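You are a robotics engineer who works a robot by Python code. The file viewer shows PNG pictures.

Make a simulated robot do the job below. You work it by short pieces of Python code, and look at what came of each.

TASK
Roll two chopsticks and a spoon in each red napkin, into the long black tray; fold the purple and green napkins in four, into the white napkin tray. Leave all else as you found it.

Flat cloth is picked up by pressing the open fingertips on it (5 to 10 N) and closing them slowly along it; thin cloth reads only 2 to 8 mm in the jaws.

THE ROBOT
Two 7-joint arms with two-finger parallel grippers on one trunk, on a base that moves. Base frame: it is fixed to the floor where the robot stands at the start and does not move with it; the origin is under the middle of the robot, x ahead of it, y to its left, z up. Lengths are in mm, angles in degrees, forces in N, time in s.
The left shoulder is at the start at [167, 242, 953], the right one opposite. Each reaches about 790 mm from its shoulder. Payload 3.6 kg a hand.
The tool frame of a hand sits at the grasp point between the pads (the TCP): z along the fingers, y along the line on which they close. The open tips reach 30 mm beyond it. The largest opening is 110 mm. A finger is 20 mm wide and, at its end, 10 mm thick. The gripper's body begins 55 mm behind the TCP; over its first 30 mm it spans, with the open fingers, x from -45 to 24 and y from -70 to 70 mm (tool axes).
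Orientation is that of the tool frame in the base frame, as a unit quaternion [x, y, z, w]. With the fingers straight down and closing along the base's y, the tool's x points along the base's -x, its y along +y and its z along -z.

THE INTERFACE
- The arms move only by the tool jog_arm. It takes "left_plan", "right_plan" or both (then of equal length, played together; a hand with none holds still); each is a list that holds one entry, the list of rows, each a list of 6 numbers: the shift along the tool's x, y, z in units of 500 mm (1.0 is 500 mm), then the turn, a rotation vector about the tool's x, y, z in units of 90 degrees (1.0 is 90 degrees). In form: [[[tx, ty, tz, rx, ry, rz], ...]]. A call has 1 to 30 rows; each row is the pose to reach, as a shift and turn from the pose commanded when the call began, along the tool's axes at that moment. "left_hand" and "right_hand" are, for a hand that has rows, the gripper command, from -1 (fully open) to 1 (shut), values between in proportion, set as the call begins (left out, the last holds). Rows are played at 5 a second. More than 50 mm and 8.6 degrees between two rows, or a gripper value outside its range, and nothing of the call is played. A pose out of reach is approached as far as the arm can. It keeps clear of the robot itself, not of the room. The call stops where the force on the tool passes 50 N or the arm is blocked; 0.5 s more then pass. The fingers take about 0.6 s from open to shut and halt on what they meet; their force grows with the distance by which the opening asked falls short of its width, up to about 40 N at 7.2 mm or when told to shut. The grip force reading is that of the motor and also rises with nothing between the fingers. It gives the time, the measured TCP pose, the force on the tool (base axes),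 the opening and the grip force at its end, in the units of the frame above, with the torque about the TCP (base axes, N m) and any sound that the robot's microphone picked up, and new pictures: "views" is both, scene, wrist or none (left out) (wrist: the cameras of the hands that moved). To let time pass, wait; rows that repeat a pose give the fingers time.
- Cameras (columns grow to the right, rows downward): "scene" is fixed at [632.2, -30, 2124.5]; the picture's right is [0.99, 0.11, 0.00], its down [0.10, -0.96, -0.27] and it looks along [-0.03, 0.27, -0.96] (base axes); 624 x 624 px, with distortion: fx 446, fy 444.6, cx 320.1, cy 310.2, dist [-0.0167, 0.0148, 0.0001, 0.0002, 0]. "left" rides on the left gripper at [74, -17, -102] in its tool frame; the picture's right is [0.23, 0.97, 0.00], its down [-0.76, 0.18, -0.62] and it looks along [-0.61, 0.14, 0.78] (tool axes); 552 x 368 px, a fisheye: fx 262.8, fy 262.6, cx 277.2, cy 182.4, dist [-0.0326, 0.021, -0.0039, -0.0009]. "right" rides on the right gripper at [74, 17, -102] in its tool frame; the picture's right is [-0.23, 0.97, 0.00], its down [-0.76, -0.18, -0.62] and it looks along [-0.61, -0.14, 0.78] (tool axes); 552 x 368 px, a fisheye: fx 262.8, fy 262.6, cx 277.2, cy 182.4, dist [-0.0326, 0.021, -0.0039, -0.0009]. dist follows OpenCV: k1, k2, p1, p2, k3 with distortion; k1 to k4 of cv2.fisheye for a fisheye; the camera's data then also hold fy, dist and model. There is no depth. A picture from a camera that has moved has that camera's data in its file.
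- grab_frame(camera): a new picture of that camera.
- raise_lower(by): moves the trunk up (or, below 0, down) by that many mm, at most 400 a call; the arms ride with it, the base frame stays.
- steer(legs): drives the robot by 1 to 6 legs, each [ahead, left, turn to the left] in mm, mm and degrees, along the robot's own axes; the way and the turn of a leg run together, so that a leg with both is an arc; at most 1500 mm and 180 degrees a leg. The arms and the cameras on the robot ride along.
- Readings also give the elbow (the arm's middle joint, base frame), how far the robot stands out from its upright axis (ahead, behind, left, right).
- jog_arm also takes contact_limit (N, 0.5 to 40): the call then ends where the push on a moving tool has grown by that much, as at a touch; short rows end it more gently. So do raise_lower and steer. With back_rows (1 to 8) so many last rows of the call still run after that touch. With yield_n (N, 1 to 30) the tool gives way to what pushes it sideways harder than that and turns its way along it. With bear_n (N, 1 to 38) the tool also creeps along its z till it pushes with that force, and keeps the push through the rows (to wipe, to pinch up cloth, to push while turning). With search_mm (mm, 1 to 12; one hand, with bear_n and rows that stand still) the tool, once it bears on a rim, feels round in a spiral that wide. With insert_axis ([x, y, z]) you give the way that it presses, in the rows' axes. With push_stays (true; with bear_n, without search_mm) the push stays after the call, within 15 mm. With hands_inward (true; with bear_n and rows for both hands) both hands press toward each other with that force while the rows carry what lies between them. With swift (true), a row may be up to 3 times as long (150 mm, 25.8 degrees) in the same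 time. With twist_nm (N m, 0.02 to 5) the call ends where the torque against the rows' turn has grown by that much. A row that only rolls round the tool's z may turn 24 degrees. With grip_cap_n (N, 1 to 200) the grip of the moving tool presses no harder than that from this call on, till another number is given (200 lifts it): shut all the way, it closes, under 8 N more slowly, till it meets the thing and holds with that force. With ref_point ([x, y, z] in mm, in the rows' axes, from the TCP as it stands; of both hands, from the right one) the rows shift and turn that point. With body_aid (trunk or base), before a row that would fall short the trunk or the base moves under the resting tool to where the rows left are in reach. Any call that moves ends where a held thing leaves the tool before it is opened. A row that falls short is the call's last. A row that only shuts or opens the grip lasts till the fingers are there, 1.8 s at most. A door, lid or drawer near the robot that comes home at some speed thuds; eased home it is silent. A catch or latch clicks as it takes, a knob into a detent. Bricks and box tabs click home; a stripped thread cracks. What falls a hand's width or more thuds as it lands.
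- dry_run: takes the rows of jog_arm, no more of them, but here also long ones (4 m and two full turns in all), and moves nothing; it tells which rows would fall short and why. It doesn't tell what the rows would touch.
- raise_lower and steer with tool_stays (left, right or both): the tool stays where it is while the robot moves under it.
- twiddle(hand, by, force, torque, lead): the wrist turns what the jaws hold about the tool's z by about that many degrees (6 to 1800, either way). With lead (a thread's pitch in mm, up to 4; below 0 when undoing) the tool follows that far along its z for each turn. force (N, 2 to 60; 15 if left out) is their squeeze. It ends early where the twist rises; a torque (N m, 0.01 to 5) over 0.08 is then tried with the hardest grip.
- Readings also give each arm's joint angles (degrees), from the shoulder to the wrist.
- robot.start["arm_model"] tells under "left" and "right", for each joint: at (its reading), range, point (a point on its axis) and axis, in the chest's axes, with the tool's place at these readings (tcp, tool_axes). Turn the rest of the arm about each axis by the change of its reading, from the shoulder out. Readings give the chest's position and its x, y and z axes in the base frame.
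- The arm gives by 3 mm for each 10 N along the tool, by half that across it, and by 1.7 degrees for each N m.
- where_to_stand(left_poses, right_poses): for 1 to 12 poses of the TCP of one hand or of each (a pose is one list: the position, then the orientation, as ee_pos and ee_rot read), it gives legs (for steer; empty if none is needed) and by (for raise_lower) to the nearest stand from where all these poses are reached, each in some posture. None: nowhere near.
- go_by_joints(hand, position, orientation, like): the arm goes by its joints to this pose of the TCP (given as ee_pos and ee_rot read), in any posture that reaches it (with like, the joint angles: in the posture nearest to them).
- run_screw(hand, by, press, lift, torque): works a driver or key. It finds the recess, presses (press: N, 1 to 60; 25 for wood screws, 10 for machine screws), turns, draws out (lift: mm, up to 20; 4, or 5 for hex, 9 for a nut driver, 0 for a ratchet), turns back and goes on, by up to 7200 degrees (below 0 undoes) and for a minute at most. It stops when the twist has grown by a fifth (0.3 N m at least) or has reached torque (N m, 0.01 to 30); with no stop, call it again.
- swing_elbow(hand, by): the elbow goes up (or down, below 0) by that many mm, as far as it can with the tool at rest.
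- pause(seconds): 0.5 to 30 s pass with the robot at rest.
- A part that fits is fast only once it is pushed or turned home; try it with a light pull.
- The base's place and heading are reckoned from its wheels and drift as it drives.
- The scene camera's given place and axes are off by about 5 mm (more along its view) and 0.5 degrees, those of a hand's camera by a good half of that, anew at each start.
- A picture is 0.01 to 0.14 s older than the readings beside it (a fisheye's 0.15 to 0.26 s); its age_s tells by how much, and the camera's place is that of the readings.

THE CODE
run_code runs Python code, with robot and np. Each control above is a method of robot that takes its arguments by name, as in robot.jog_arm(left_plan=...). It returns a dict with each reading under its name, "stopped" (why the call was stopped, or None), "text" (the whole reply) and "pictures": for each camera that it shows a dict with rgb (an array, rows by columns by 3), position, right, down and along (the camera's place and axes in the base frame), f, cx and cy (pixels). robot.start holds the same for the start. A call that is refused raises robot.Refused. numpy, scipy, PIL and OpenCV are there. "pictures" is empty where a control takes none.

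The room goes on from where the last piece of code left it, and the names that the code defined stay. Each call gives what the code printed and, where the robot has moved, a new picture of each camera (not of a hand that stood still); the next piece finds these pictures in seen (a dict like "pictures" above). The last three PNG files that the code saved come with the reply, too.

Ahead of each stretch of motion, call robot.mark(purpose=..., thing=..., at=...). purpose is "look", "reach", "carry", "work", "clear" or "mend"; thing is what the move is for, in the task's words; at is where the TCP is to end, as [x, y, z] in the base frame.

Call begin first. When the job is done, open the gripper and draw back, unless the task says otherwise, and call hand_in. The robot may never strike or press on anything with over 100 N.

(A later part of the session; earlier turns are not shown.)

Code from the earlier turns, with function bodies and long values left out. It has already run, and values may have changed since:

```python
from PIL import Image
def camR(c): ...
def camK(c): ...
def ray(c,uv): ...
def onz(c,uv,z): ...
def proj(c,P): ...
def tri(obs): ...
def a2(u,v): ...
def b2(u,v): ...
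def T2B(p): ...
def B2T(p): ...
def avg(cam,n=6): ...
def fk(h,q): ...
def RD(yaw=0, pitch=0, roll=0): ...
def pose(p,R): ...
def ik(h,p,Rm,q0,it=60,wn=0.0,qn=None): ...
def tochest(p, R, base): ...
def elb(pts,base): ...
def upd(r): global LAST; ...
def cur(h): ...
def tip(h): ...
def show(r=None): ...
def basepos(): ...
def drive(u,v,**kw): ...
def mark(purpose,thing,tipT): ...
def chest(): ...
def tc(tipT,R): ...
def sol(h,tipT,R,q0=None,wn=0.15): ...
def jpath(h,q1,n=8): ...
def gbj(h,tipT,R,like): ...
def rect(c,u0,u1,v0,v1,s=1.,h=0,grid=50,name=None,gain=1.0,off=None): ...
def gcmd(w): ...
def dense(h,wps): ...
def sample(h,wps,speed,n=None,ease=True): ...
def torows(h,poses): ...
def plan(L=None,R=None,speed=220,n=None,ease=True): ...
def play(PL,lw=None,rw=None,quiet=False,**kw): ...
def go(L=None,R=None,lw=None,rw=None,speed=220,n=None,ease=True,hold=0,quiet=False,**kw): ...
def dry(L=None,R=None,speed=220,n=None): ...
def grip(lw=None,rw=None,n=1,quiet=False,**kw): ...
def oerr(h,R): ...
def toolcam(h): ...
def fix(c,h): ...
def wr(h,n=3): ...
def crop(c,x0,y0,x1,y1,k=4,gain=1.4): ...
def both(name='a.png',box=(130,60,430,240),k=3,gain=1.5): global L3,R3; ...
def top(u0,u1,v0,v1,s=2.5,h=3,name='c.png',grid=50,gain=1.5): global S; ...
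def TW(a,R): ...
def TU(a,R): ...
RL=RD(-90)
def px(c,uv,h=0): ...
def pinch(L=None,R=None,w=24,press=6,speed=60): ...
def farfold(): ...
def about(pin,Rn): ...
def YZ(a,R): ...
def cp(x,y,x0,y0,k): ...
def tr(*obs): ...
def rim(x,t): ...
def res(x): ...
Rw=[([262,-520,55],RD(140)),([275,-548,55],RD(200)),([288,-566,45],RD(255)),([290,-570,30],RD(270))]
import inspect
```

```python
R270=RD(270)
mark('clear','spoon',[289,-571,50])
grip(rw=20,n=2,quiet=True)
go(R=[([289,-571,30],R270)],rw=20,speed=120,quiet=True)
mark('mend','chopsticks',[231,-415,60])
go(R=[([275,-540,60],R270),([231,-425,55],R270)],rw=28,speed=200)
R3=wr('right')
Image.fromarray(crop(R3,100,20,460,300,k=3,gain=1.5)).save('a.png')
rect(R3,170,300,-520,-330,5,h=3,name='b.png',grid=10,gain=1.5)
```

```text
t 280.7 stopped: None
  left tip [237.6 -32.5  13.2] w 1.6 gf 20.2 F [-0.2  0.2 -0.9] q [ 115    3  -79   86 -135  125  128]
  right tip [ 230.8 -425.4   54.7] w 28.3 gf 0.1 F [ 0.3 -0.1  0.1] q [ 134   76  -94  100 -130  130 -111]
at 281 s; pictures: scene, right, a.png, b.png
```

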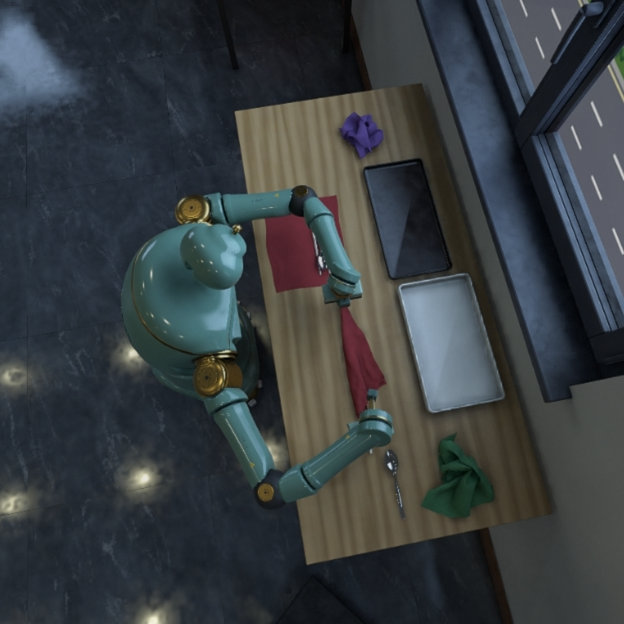

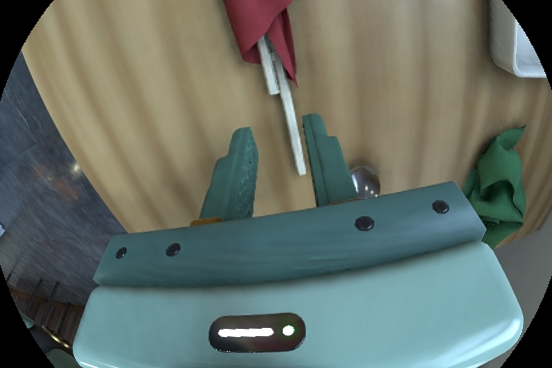

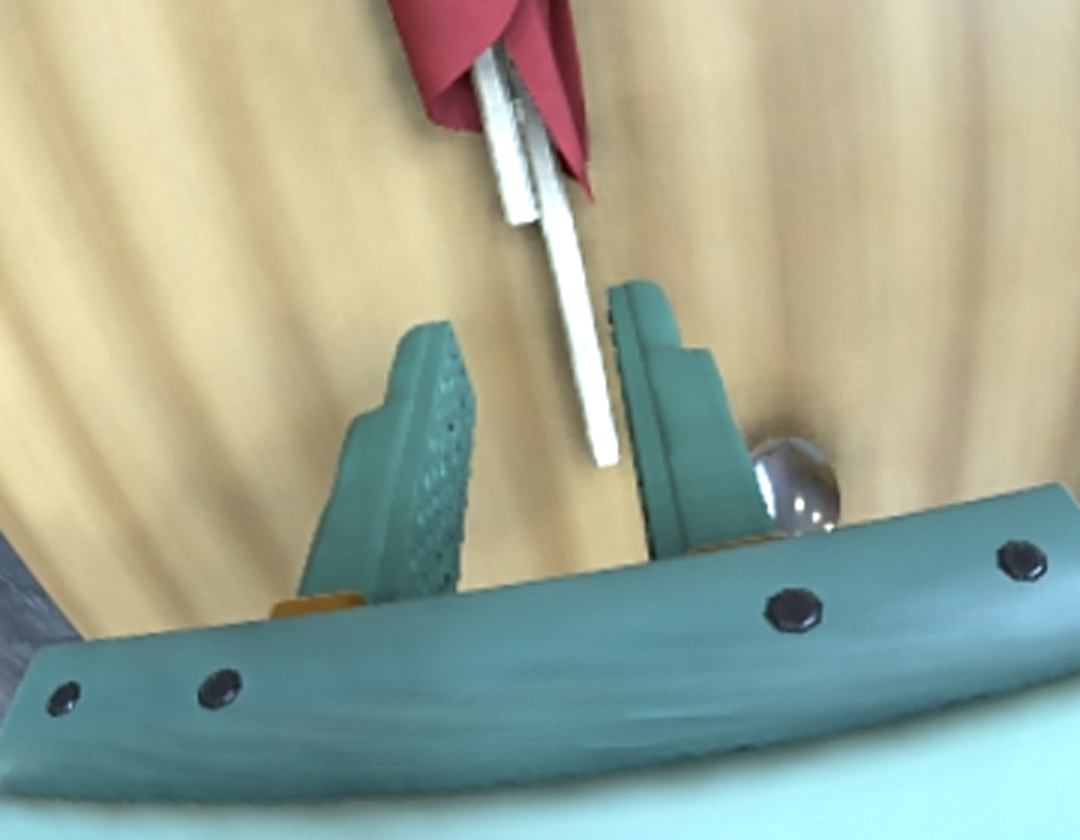

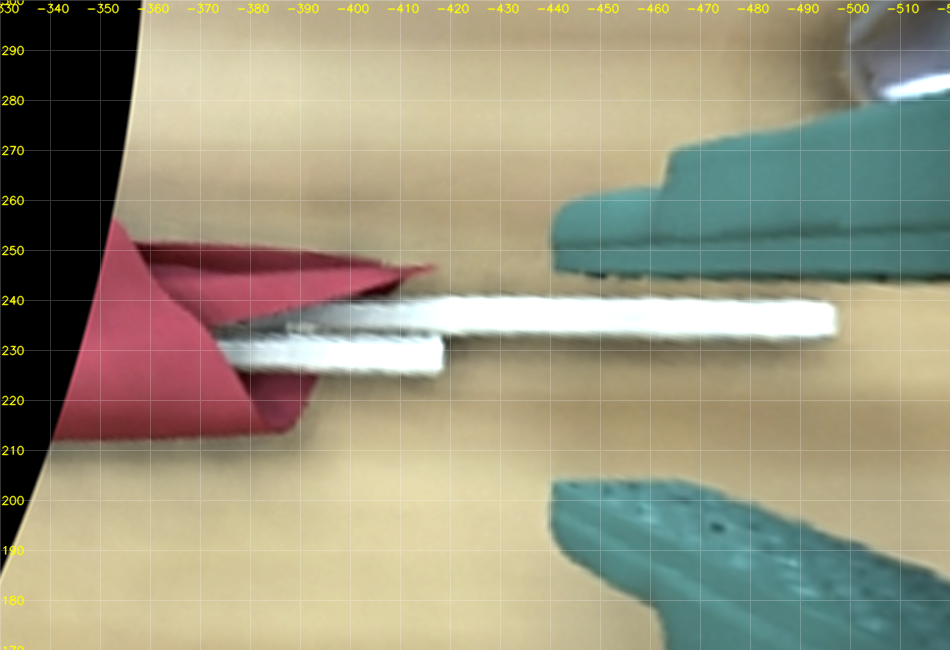

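```python
mark('mend','chopsticks',[232,-420,2])
go(R=[([231.5,-420,20],R270),([231.5,-420,2],R270)],rw=23,speed=80,hold=1,contact_limit=6)
grip(rw=0,n=3,grip_cap_n=15)
R3=wr('right')
Image.fromarray(crop(R3,180,30,400,220,k=4,gain=1.5)).save('a.png')
```

```text
t 283.2 stopped: None
  left tip [237.6 -32.3  13.2] w 1.6 gf 20.5 F [-0.2 -0.3 -0.7] q [ 115    3  -79   86 -135  125  128]
  right tip [ 231.6 -417.3    2.7] w 23.6 gf 0.1 F [-0.   0.2 -0.6] q [ 125   77  -93  103 -126  119 -103]
t 288.8 stopped: None
  left tip [237.6 -32.4  13.1] w 1.6 gf 20.3 F [-0.2  0.3  0.2] q [ 115    3  -79   86 -135  125  128]
  right tip [ 231.5 -417.6    2.8] w 14.0 gf 11.5 F [ 0.4 -0.2 -0.2] q [ 125   77  -93  103 -126  119 -103]
at 289 s; pictures: scene, right, a.png
```

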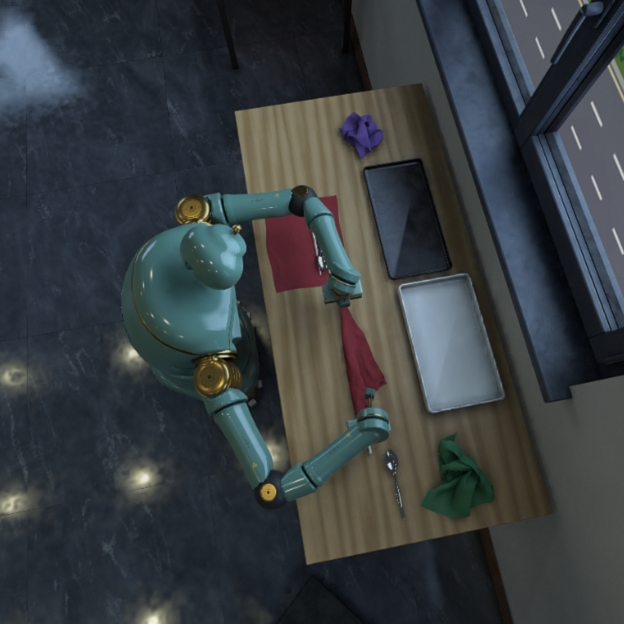

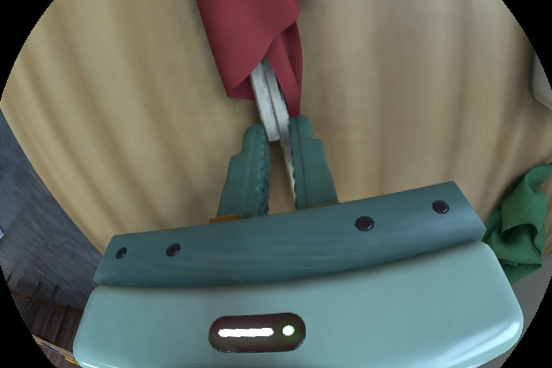

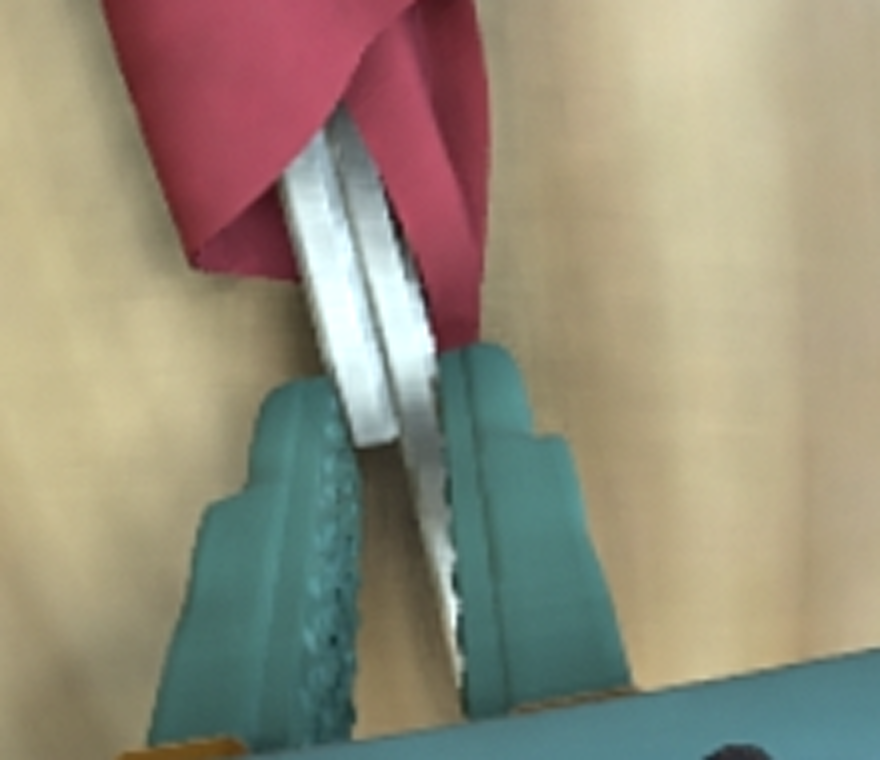

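```python
mark('mend','chopsticks',[231,-620,4])
go(R=[([231.5,-470,4.5],R270)],speed=60,contact_limit=6,ease=False)
R3=wr('right')
Image.fromarray(crop(R3,150,0,400,220,k=4,gain=1.5)).save('a.png')
```

```text
t 291.5 stopped: None
  left tip [237.7 -32.3  13.1] w 1.6 gf 20.8 F [-0.4 -0.4  0.6] q [ 115    3  -79   86 -135  125  128]
  right tip [ 232.8 -469.8    1.6] w 14.0 gf 12.1 F [ 0.7 -0.6  0.5] q [ 126   79  -94   96 -128  120 -113]
at 292 s; pictures: scene, right, a.png
```

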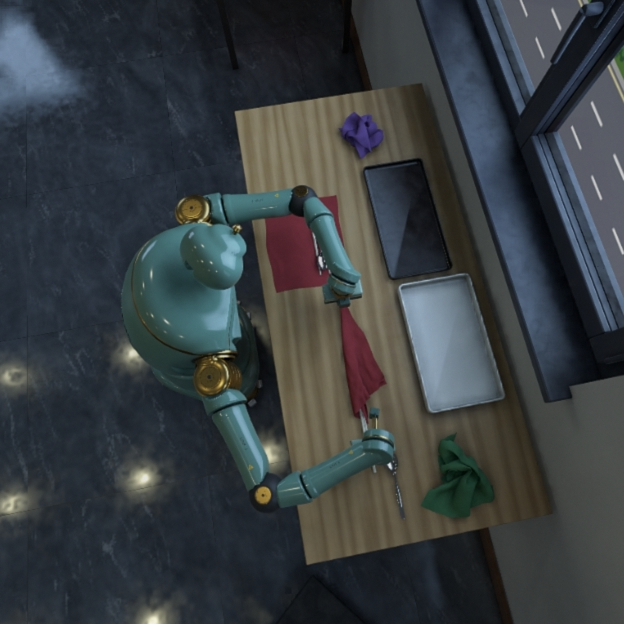

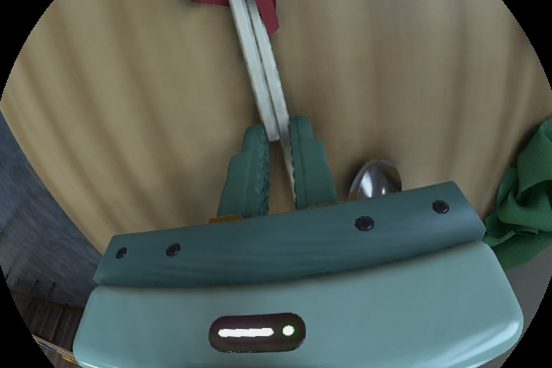

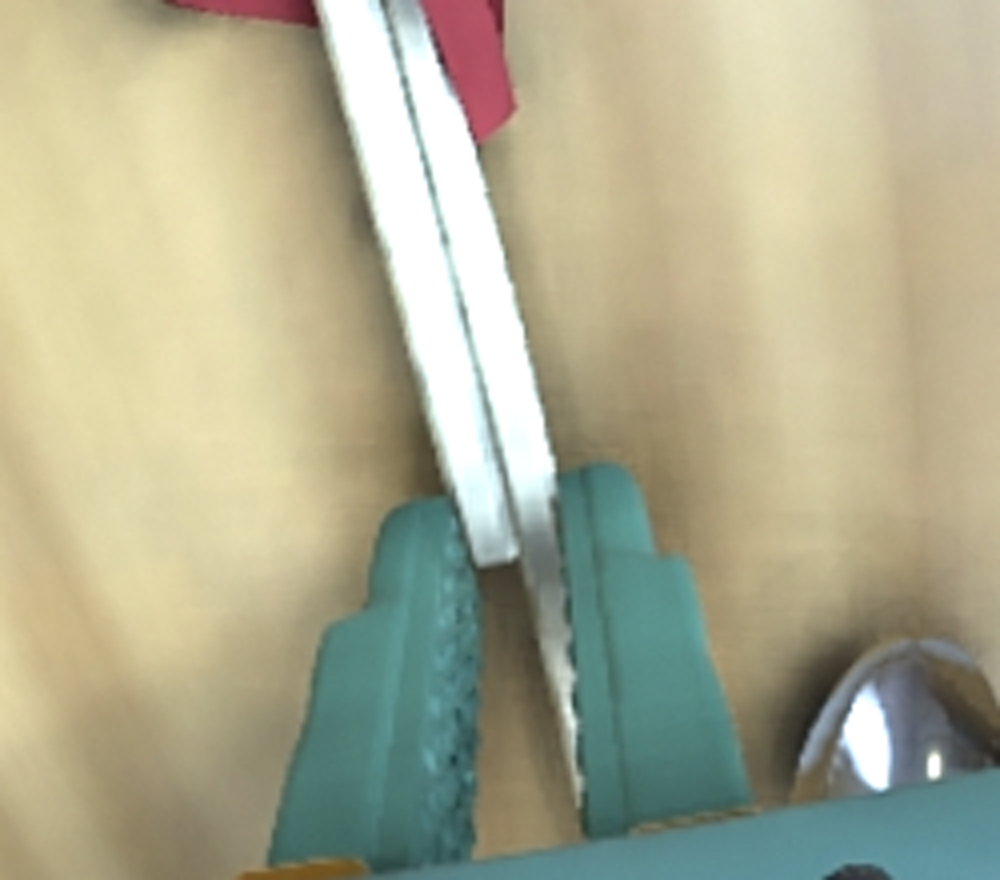

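```python
go(R=[([232,-600,6],R270),([222,-640,6],R270)],speed=130,hold=1)
go(R=[([222,-640,2.5],R270)],speed=40,contact_limit=3,quiet=True)
grip(rw=26,n=2,quiet=True)
mark('mend','red napkin',[305,-300,50])
go(R=[([222,-640,35],R270),([250,-520,75],R270),([305,-330,60],R270)],rw=26,speed=220)
R3=wr('right')
Image.fromarray(crop(R3,100,0,460,240,k=3,gain=1.5)).save('a.png')
top(100,420,-740,20,2.0,name='top2.png')
```

```text
t 295.7 stopped: None
  left tip [237.6 -32.4  13. ] w 1.6 gf 20.0 F [-0.8  0.   0.5] q [ 115    3  -79   86 -135  125  128]
  right tip [ 222.2 -640.9    8.7] w 14.0 gf 11.7 F [ 1.2  0.6 -1. ] q [ 128   78  -95   60 -134  121 -149]
t 299.6 stopped: None
  left tip [237.6 -32.6  13.2] w 1.6 gf 21.0 F [0.4 0.2 0. ] q [ 114    3  -79   86 -135  125  128]
  right tip [ 305.9 -329.2   57.2] w 26.1 gf 0.1 F [ 0.3 -0.1  0.3] q [ 124   56  -85   90 -132  130 -101]
at 300 s; pictures: scene, right, a.png, top2.png
```

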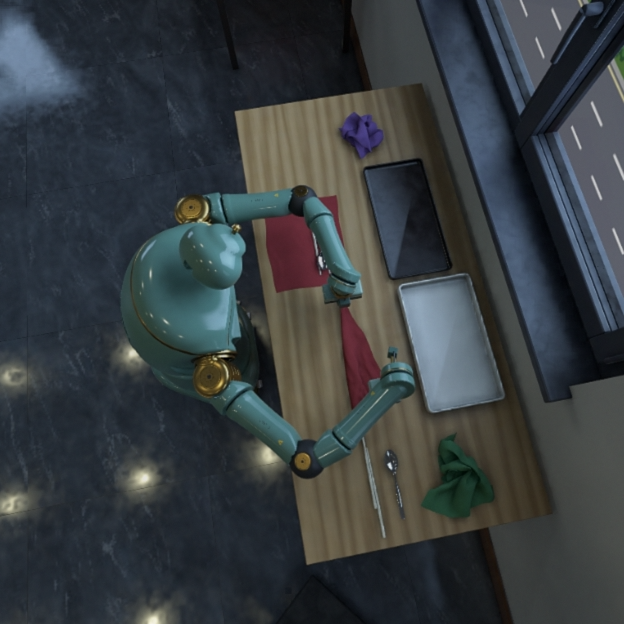

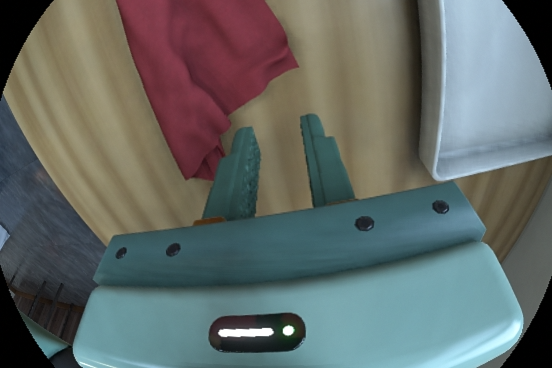

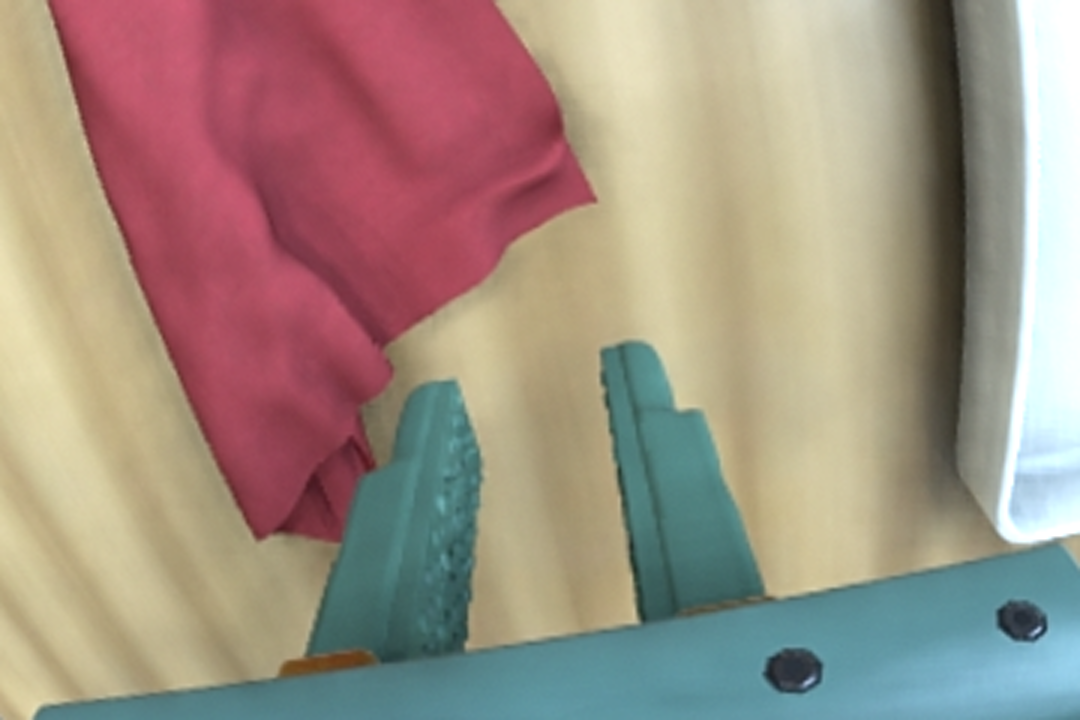

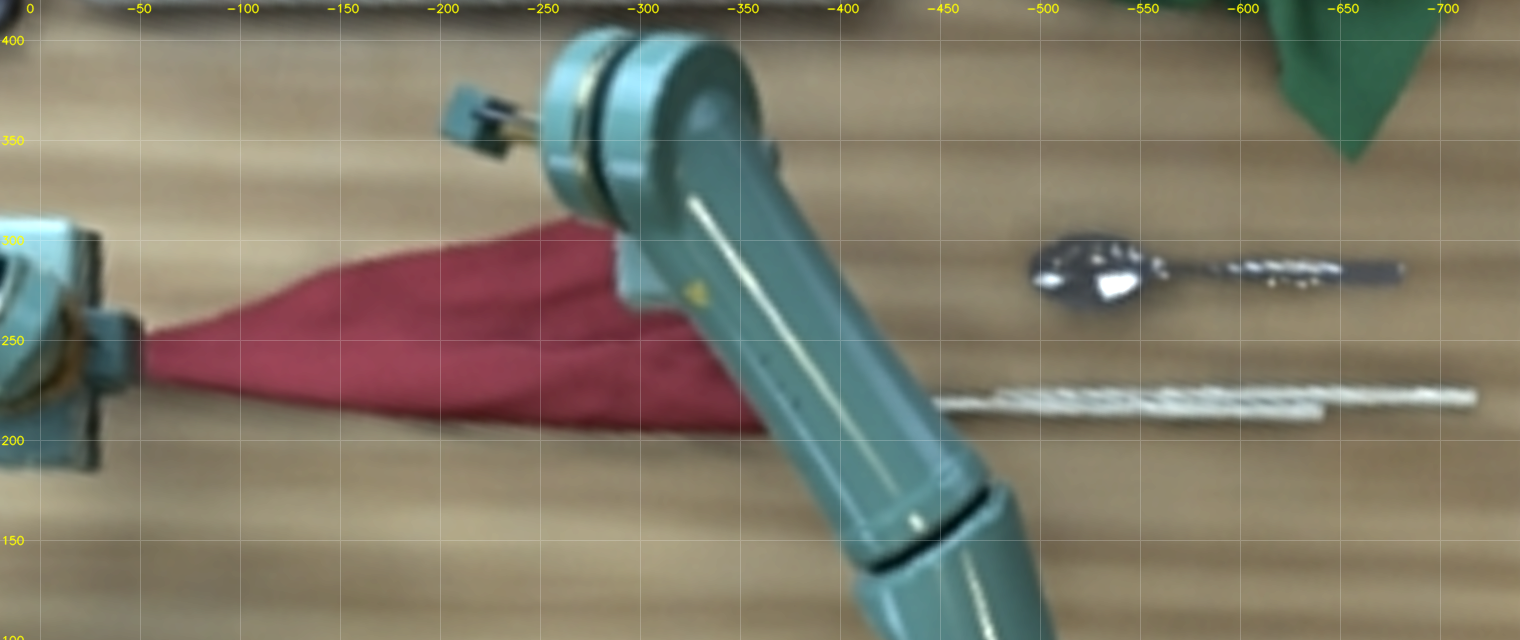

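```python
rect(R3,190,360,-420,-240,5,h=2,name='b.png',grid=10,gain=1.5)
L3=wr('left')
Image.fromarray(crop(L3,150,20,420,220,k=4,gain=1.5)).save('a.png')
```

```text
at 300 s; pictures: b.png, a.png
```

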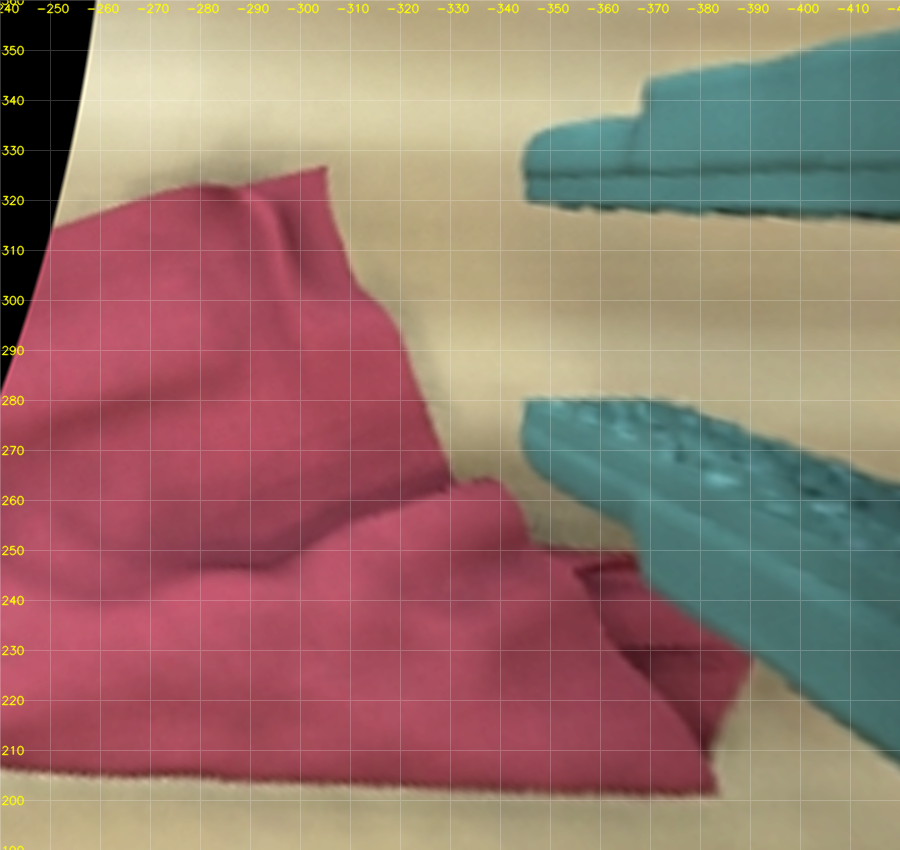

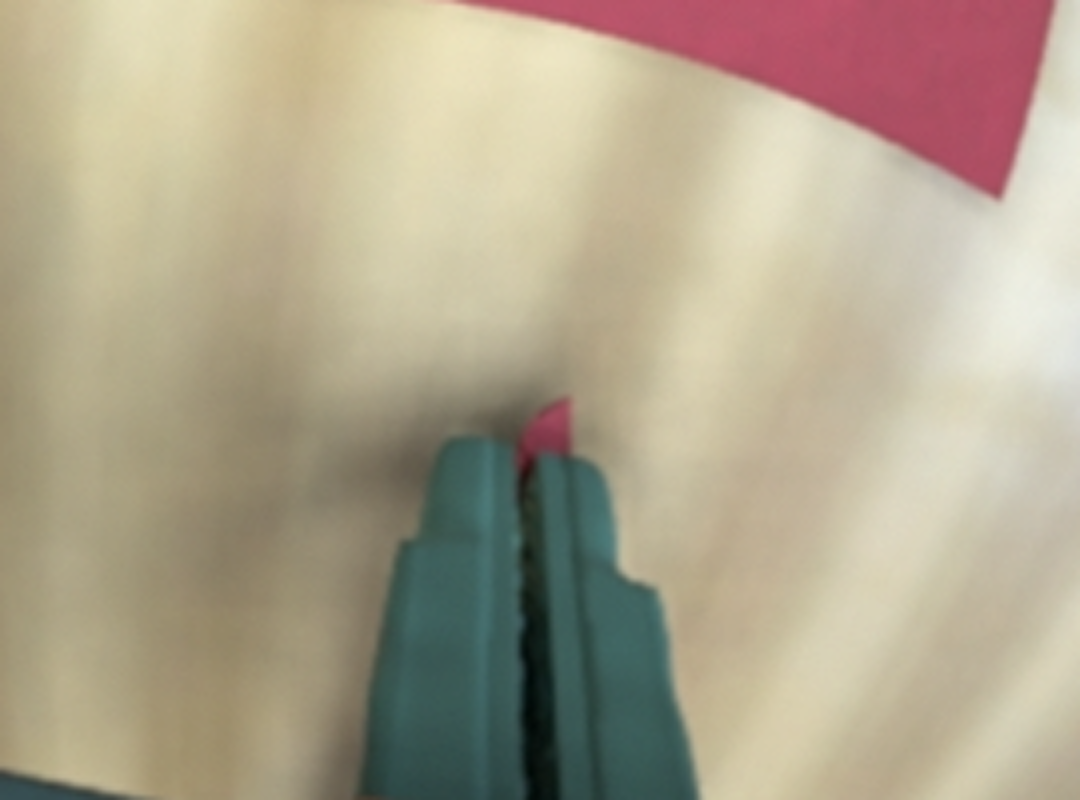

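```python
R286=RD(286)
mark('mend','red napkin',[306,-298,1])
go(R=[([306.5,-298.5,25],R286)],rw=24,speed=120,quiet=True)
pinch(R=([306.5,-298.5,2.5],R286),w=24)
R3=wr('right')
Image.fromarray(crop(R3,170,30,400,220,k=4,gain=1.5)).save('a.png')
m=robot.start['arm_model']
print([j['range'] for j in m['left']['joints']] if 'joints' in m['left'] else m['left'].keys())
for u,z,t in[(200,260,0),(200,260,30),(200,260,50),(130,260,30),(130,260,50),(80,260,40)]:
    print(u,z,t,end=' ')
    dry(L=[([u,-45,z],TW(t,RL))],R=[([u,-325,z],TW(t,R270))])
```

```text
t 305.0 stopped: None
  left tip [237.4 -32.2  13.3] w 1.6 gf 20.6 F [-0.4  1.1 -0.9] q [ 114    3  -79   86 -135  125  128]
  right tip [ 307.3 -298.7    1.4] w 2.0 gf 9.8 F [ 2.2 -0.4  7.5] q [ 116   55  -84   94 -129  119 -106]
dict_keys(['at', 'range', 'point', 'axis', 'slides', 'tcp', 'tool_axes'])
200 260 0 8 every row is in reach
200 260 30 8 every row is in reach
200 260 50 8 every row is in reach
130 260 30 9 every row is in reach
130 260 50 9 left hand would fall short: row 7, 8, 9 (row 7: the arm would meet the robot's body; short by 13.0 mm and 2.0 degrees; the last pose is in reach with the trunk moved by 100.0 mm; with body_aid the robot looks for a place from which the rows are in reach)
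80 260 40 10 left hand would fall short: row 8, 9, 10 (row 8: the arm would meet the robot's body; short by 36.0 mm and 5.0 degrees; the last pose is in reach with the trunk moved by 150.0 mm; with body_aid the robot looks for a place from which the rows are in reach)
at 305 s; pictures: scene, right, a.png
```

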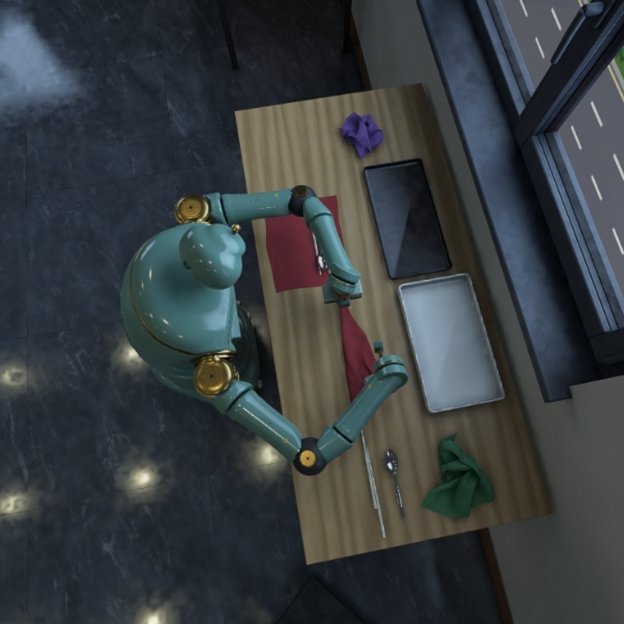

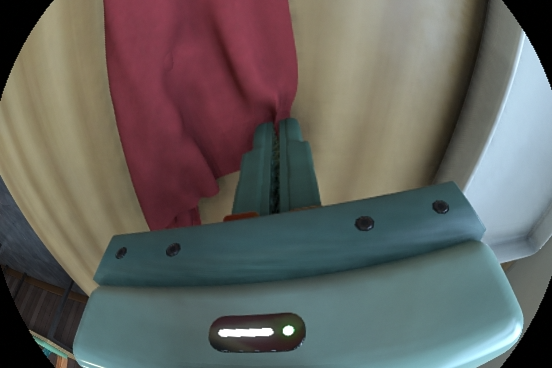

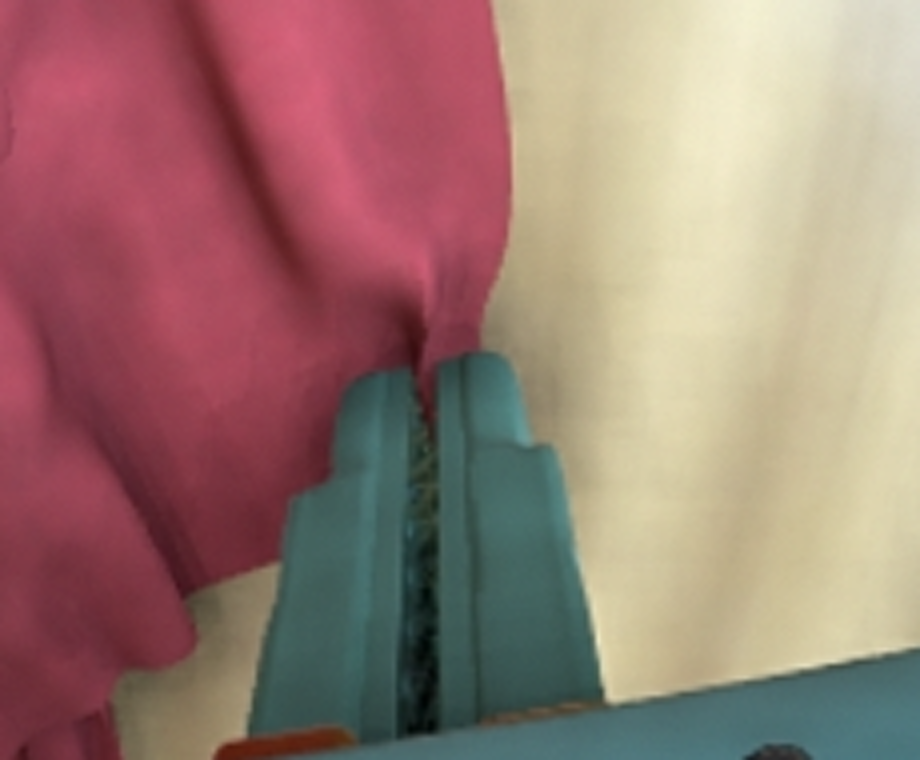

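```python
mark('mend','red napkin',[170,-180,275])
print(dry(L=[([235,-38,100],RL),([170,-42,275],TW(15,RL))],R=[([285,-312,100],RD(280)),([170,-326,275],TW(15,R270))])['text'])
go(L=[([235,-38,100],RL),([170,-42,275],TW(15,RL))],R=[([285,-312,100],RD(280)),([170,-326,275],TW(15,R270))],lw=0,rw=0,grip_cap_n=25,speed=160,hold=2)
both('a.png',box=(60,0,500,260),k=2)
S=avg('scene',4);Image.fromarray(crop(S,250,230,450,450,k=4)).save('b.png')
```

```text
9 every row is in reach
every row is in reach
t 307.9 stopped: None
  left tip [170.4 -41.3 272.4] w 1.5 gf 23.9 F [ 0.  -0.6 -0.3] q [ 152   -1  -72   78 -127  144  120]
  right tip [ 171.3 -329.5  271.7] w 1.8 gf 23.1 F [-0.   2.1 -1. ] q [ 167   64  -92  104 -134  159 -113]
at 308 s; pictures: scene, right, left, a.png, b.png
```

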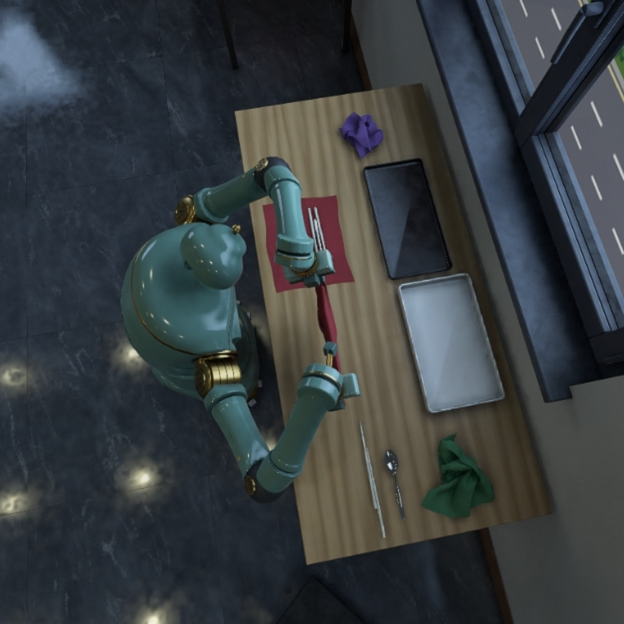

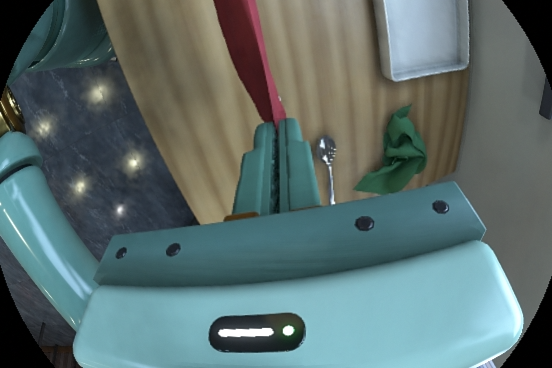

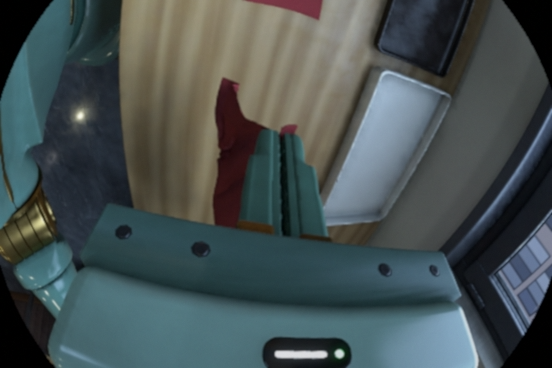

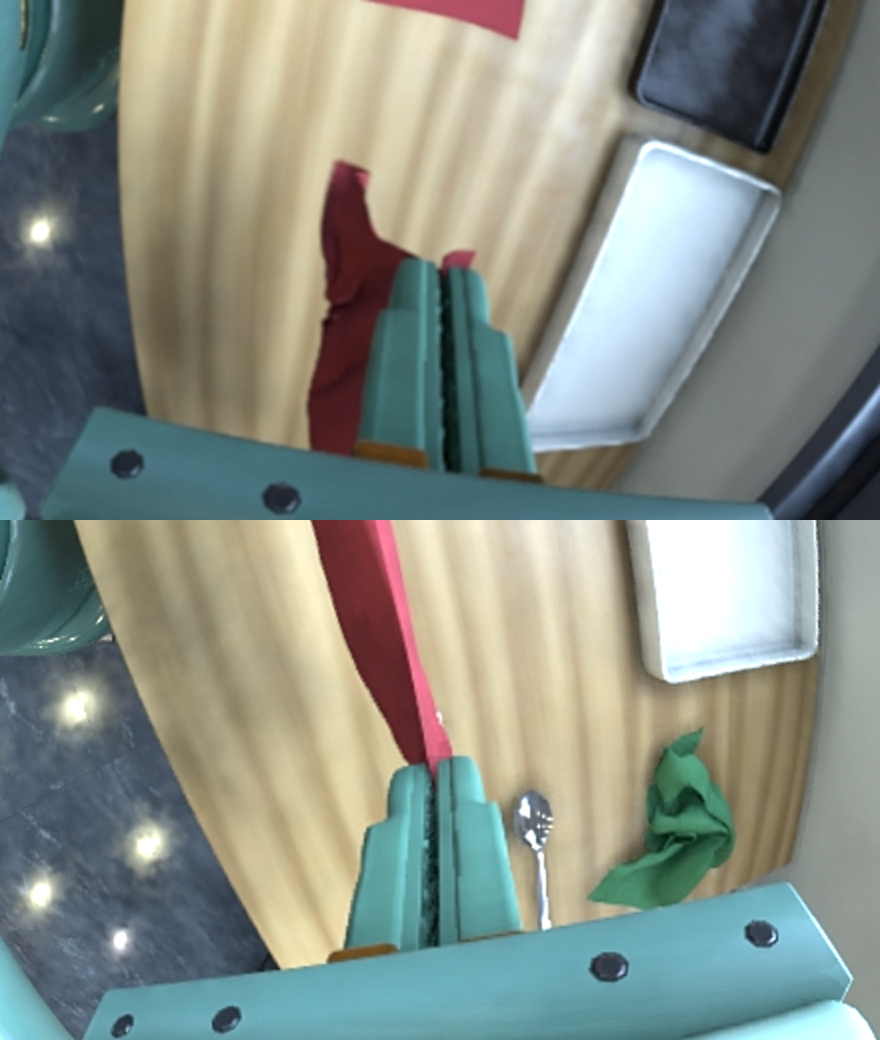

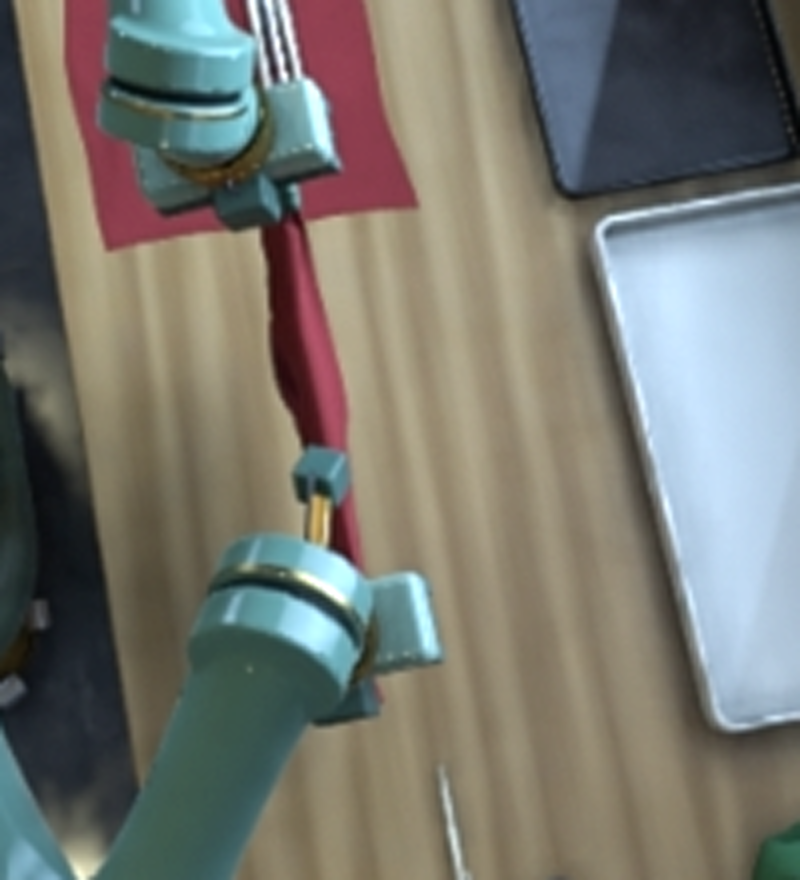

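```python
L3=wr('left',8)
Image.fromarray(crop(L3,190,60,310,240,k=6,gain=2.6)).save('a.png')
S=avg('scene',8);Image.fromarray(crop(S,300,270,360,380,k=9,gain=2)).save('b.png')
```

```text
at 310 s; pictures: a.png, b.png
```

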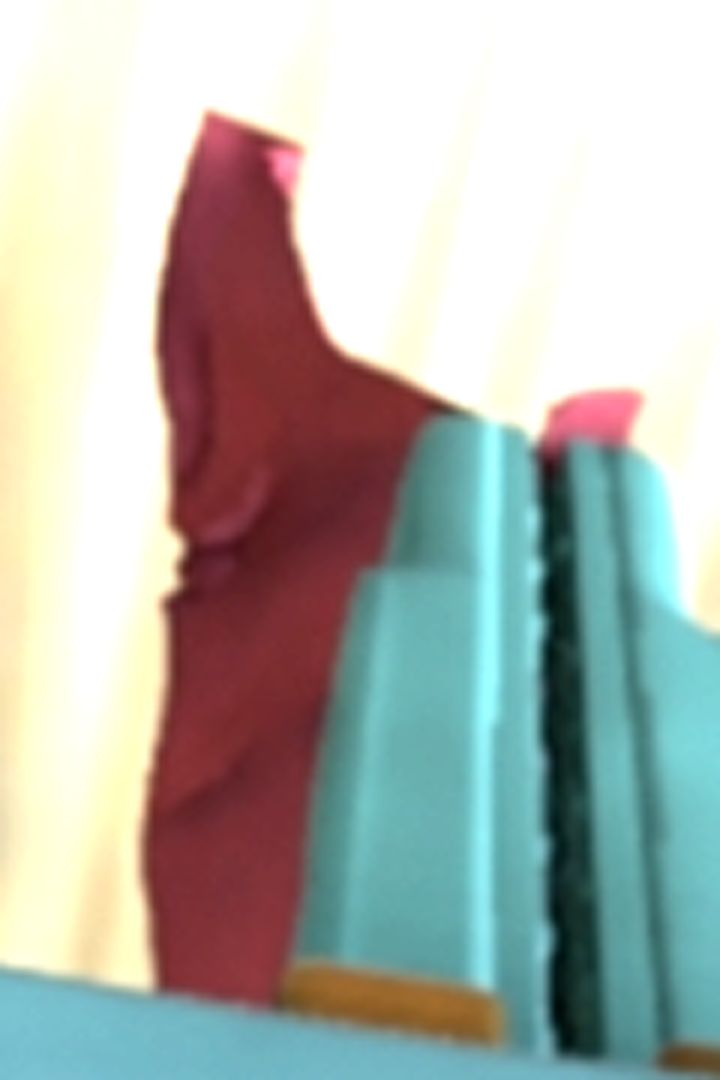

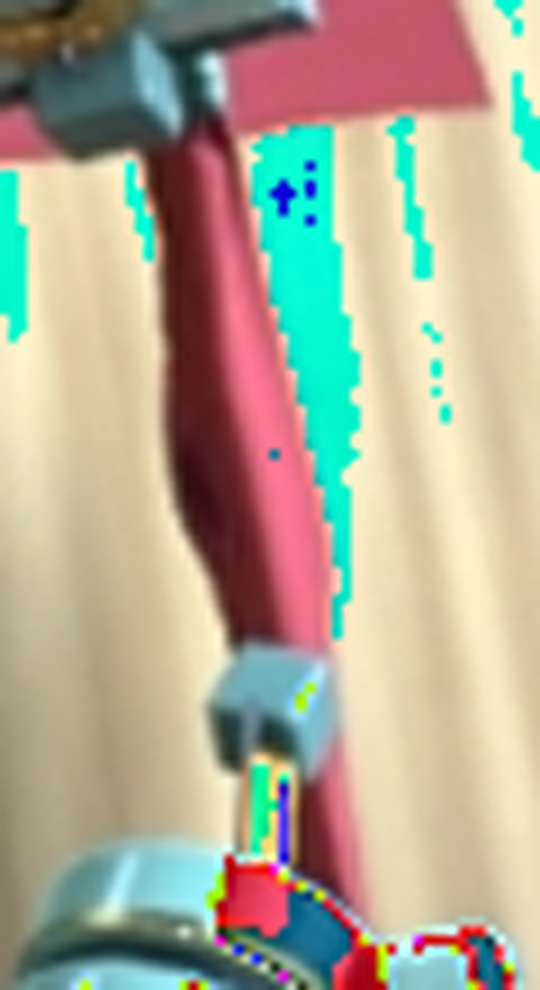

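```python
def two(pts,vl,vr,Rl,Rr):
    return dict(L=[([u,vl,z],TW(t,Rl)) for u,z,t in pts],R=[([u,vr,z],TW(t,Rr)) for u,z,t in pts])
pts=[(95,255,10),(110,222,8),(215,115,4),(305,30,0),(340,8,0)]
W=two(pts,-42,-325,RL,R270)
dry(**W)
mark('mend','red napkin',[340,-180,8])
go(**W,speed=170,hold=1)
both('a.png',box=(60,0,500,260),k=2)
top(0,420,-450,100,2.0,name='top2.png')
```

```text
11 right hand would fall short: row 2 (row 2: joint 1, 6 at its end (1 is at the shoulder); short by 40.0 mm and 2.0 degrees; another posture of the arm reaches the last pose; with body_aid the robot looks for a place from which the rows are in reach)
t 310.6 stopped: None
  left tip [120.5 -41.8 269.8] w 1.5 gf 23.9 F [0.2 0.3 0.3] q [ 152   -2  -67   85 -125  147  126]
  right tip [ 143.8 -326.1  267.8] w 1.8 gf 23.1 F [ 0.7 -1.4 -0.1] q [ 170   66  -92  108 -133  162 -113]
at 311 s; pictures: scene, right, left, a.png, top2.png
```

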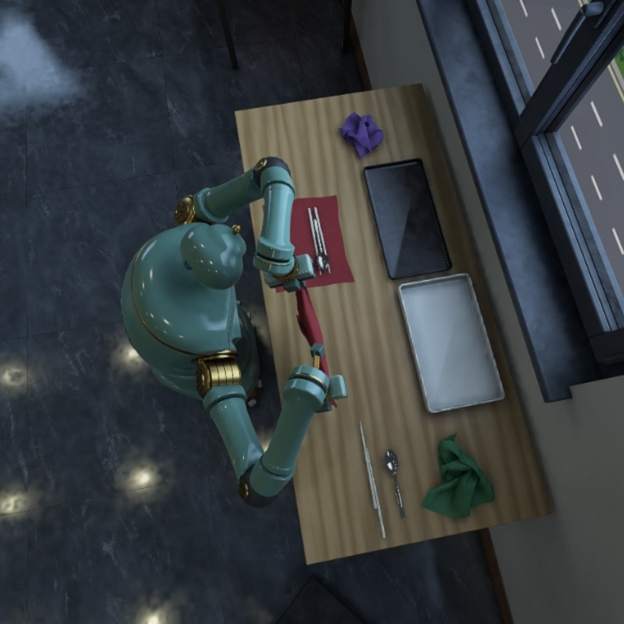

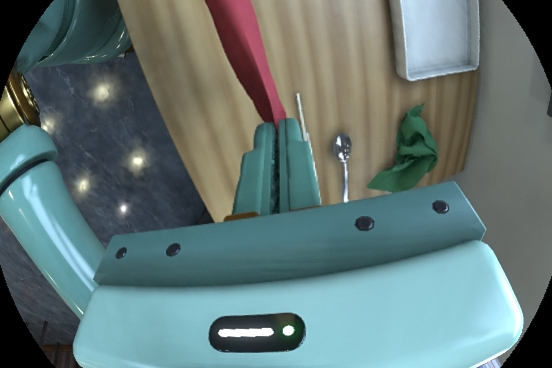

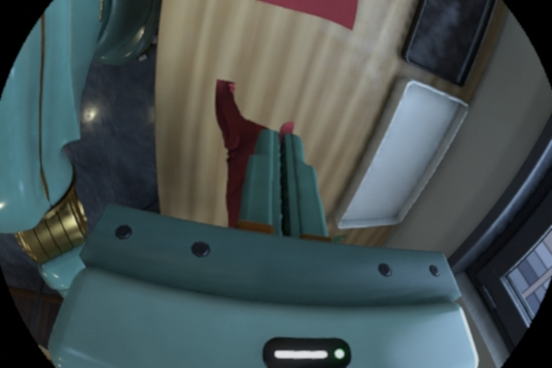

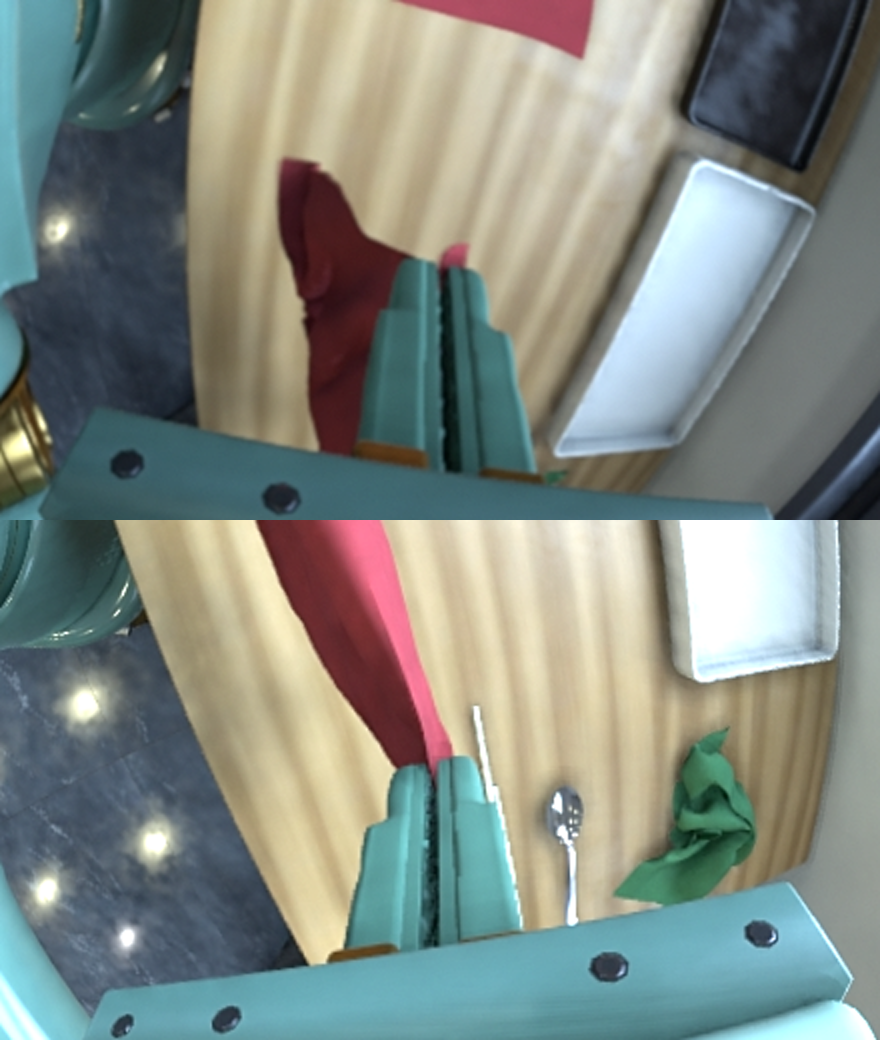

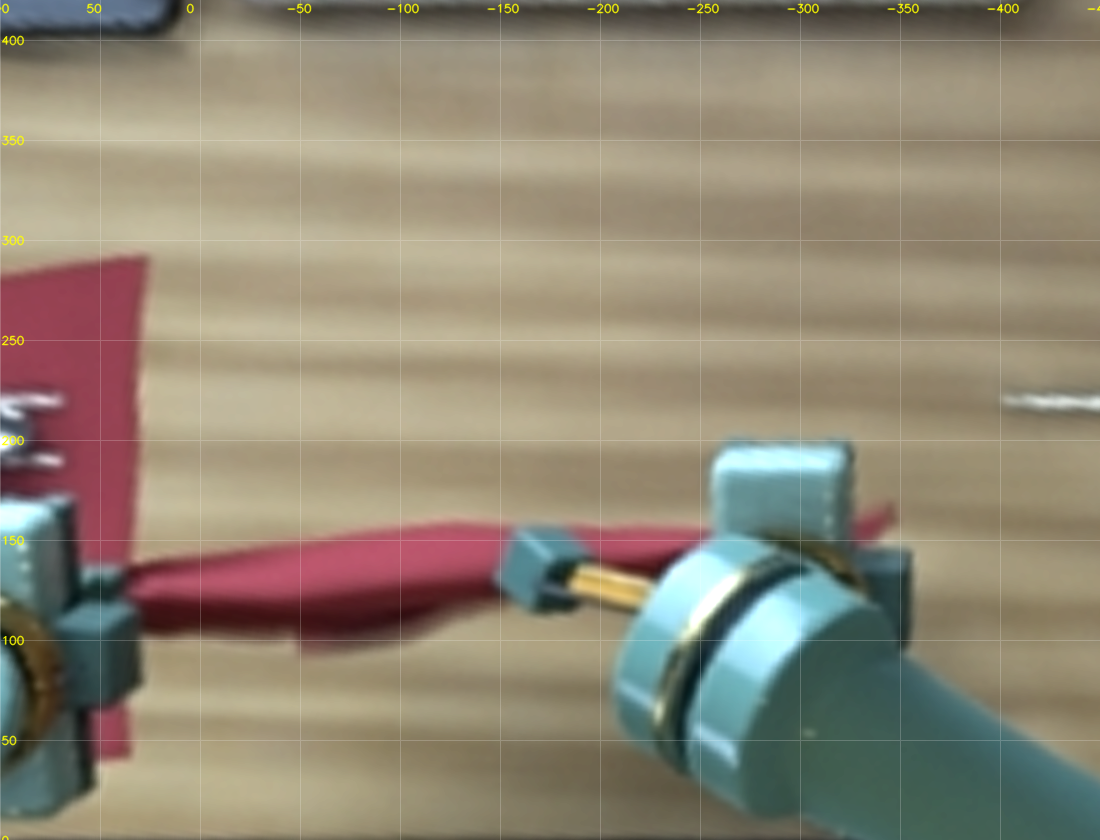

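```python
def ok(**W):
    r=dry(**W); return 'every row' in r['text']
pts=[(140,228,18),(235,120,8),(320,32,0),(352,8,0)]
W=two(pts,-42,-325,RL,R270)
if ok(**W):
    go(**W,speed=170,hold=1)
    both('a.png',box=(60,0,500,260),k=2)
    top(0,420,-450,100,2.0,name='top2.png')
```

```text
10 every row is in reach
t 316.6 stopped: None
  left tip [350.  -42.5   6.9] w 1.5 gf 23.6 F [ 0.1 -0.6 -0.1] q [ 119  -11  -85   43 -130  118  103]
  right tip [ 352.9 -325.4   10.6] w 1.8 gf 22.8 F [-0.5  0.1 -0.4] q [ 120   49  -88   78 -129  120 -101]
at 317 s; pictures: scene, right, left, a.png, top2.png
```

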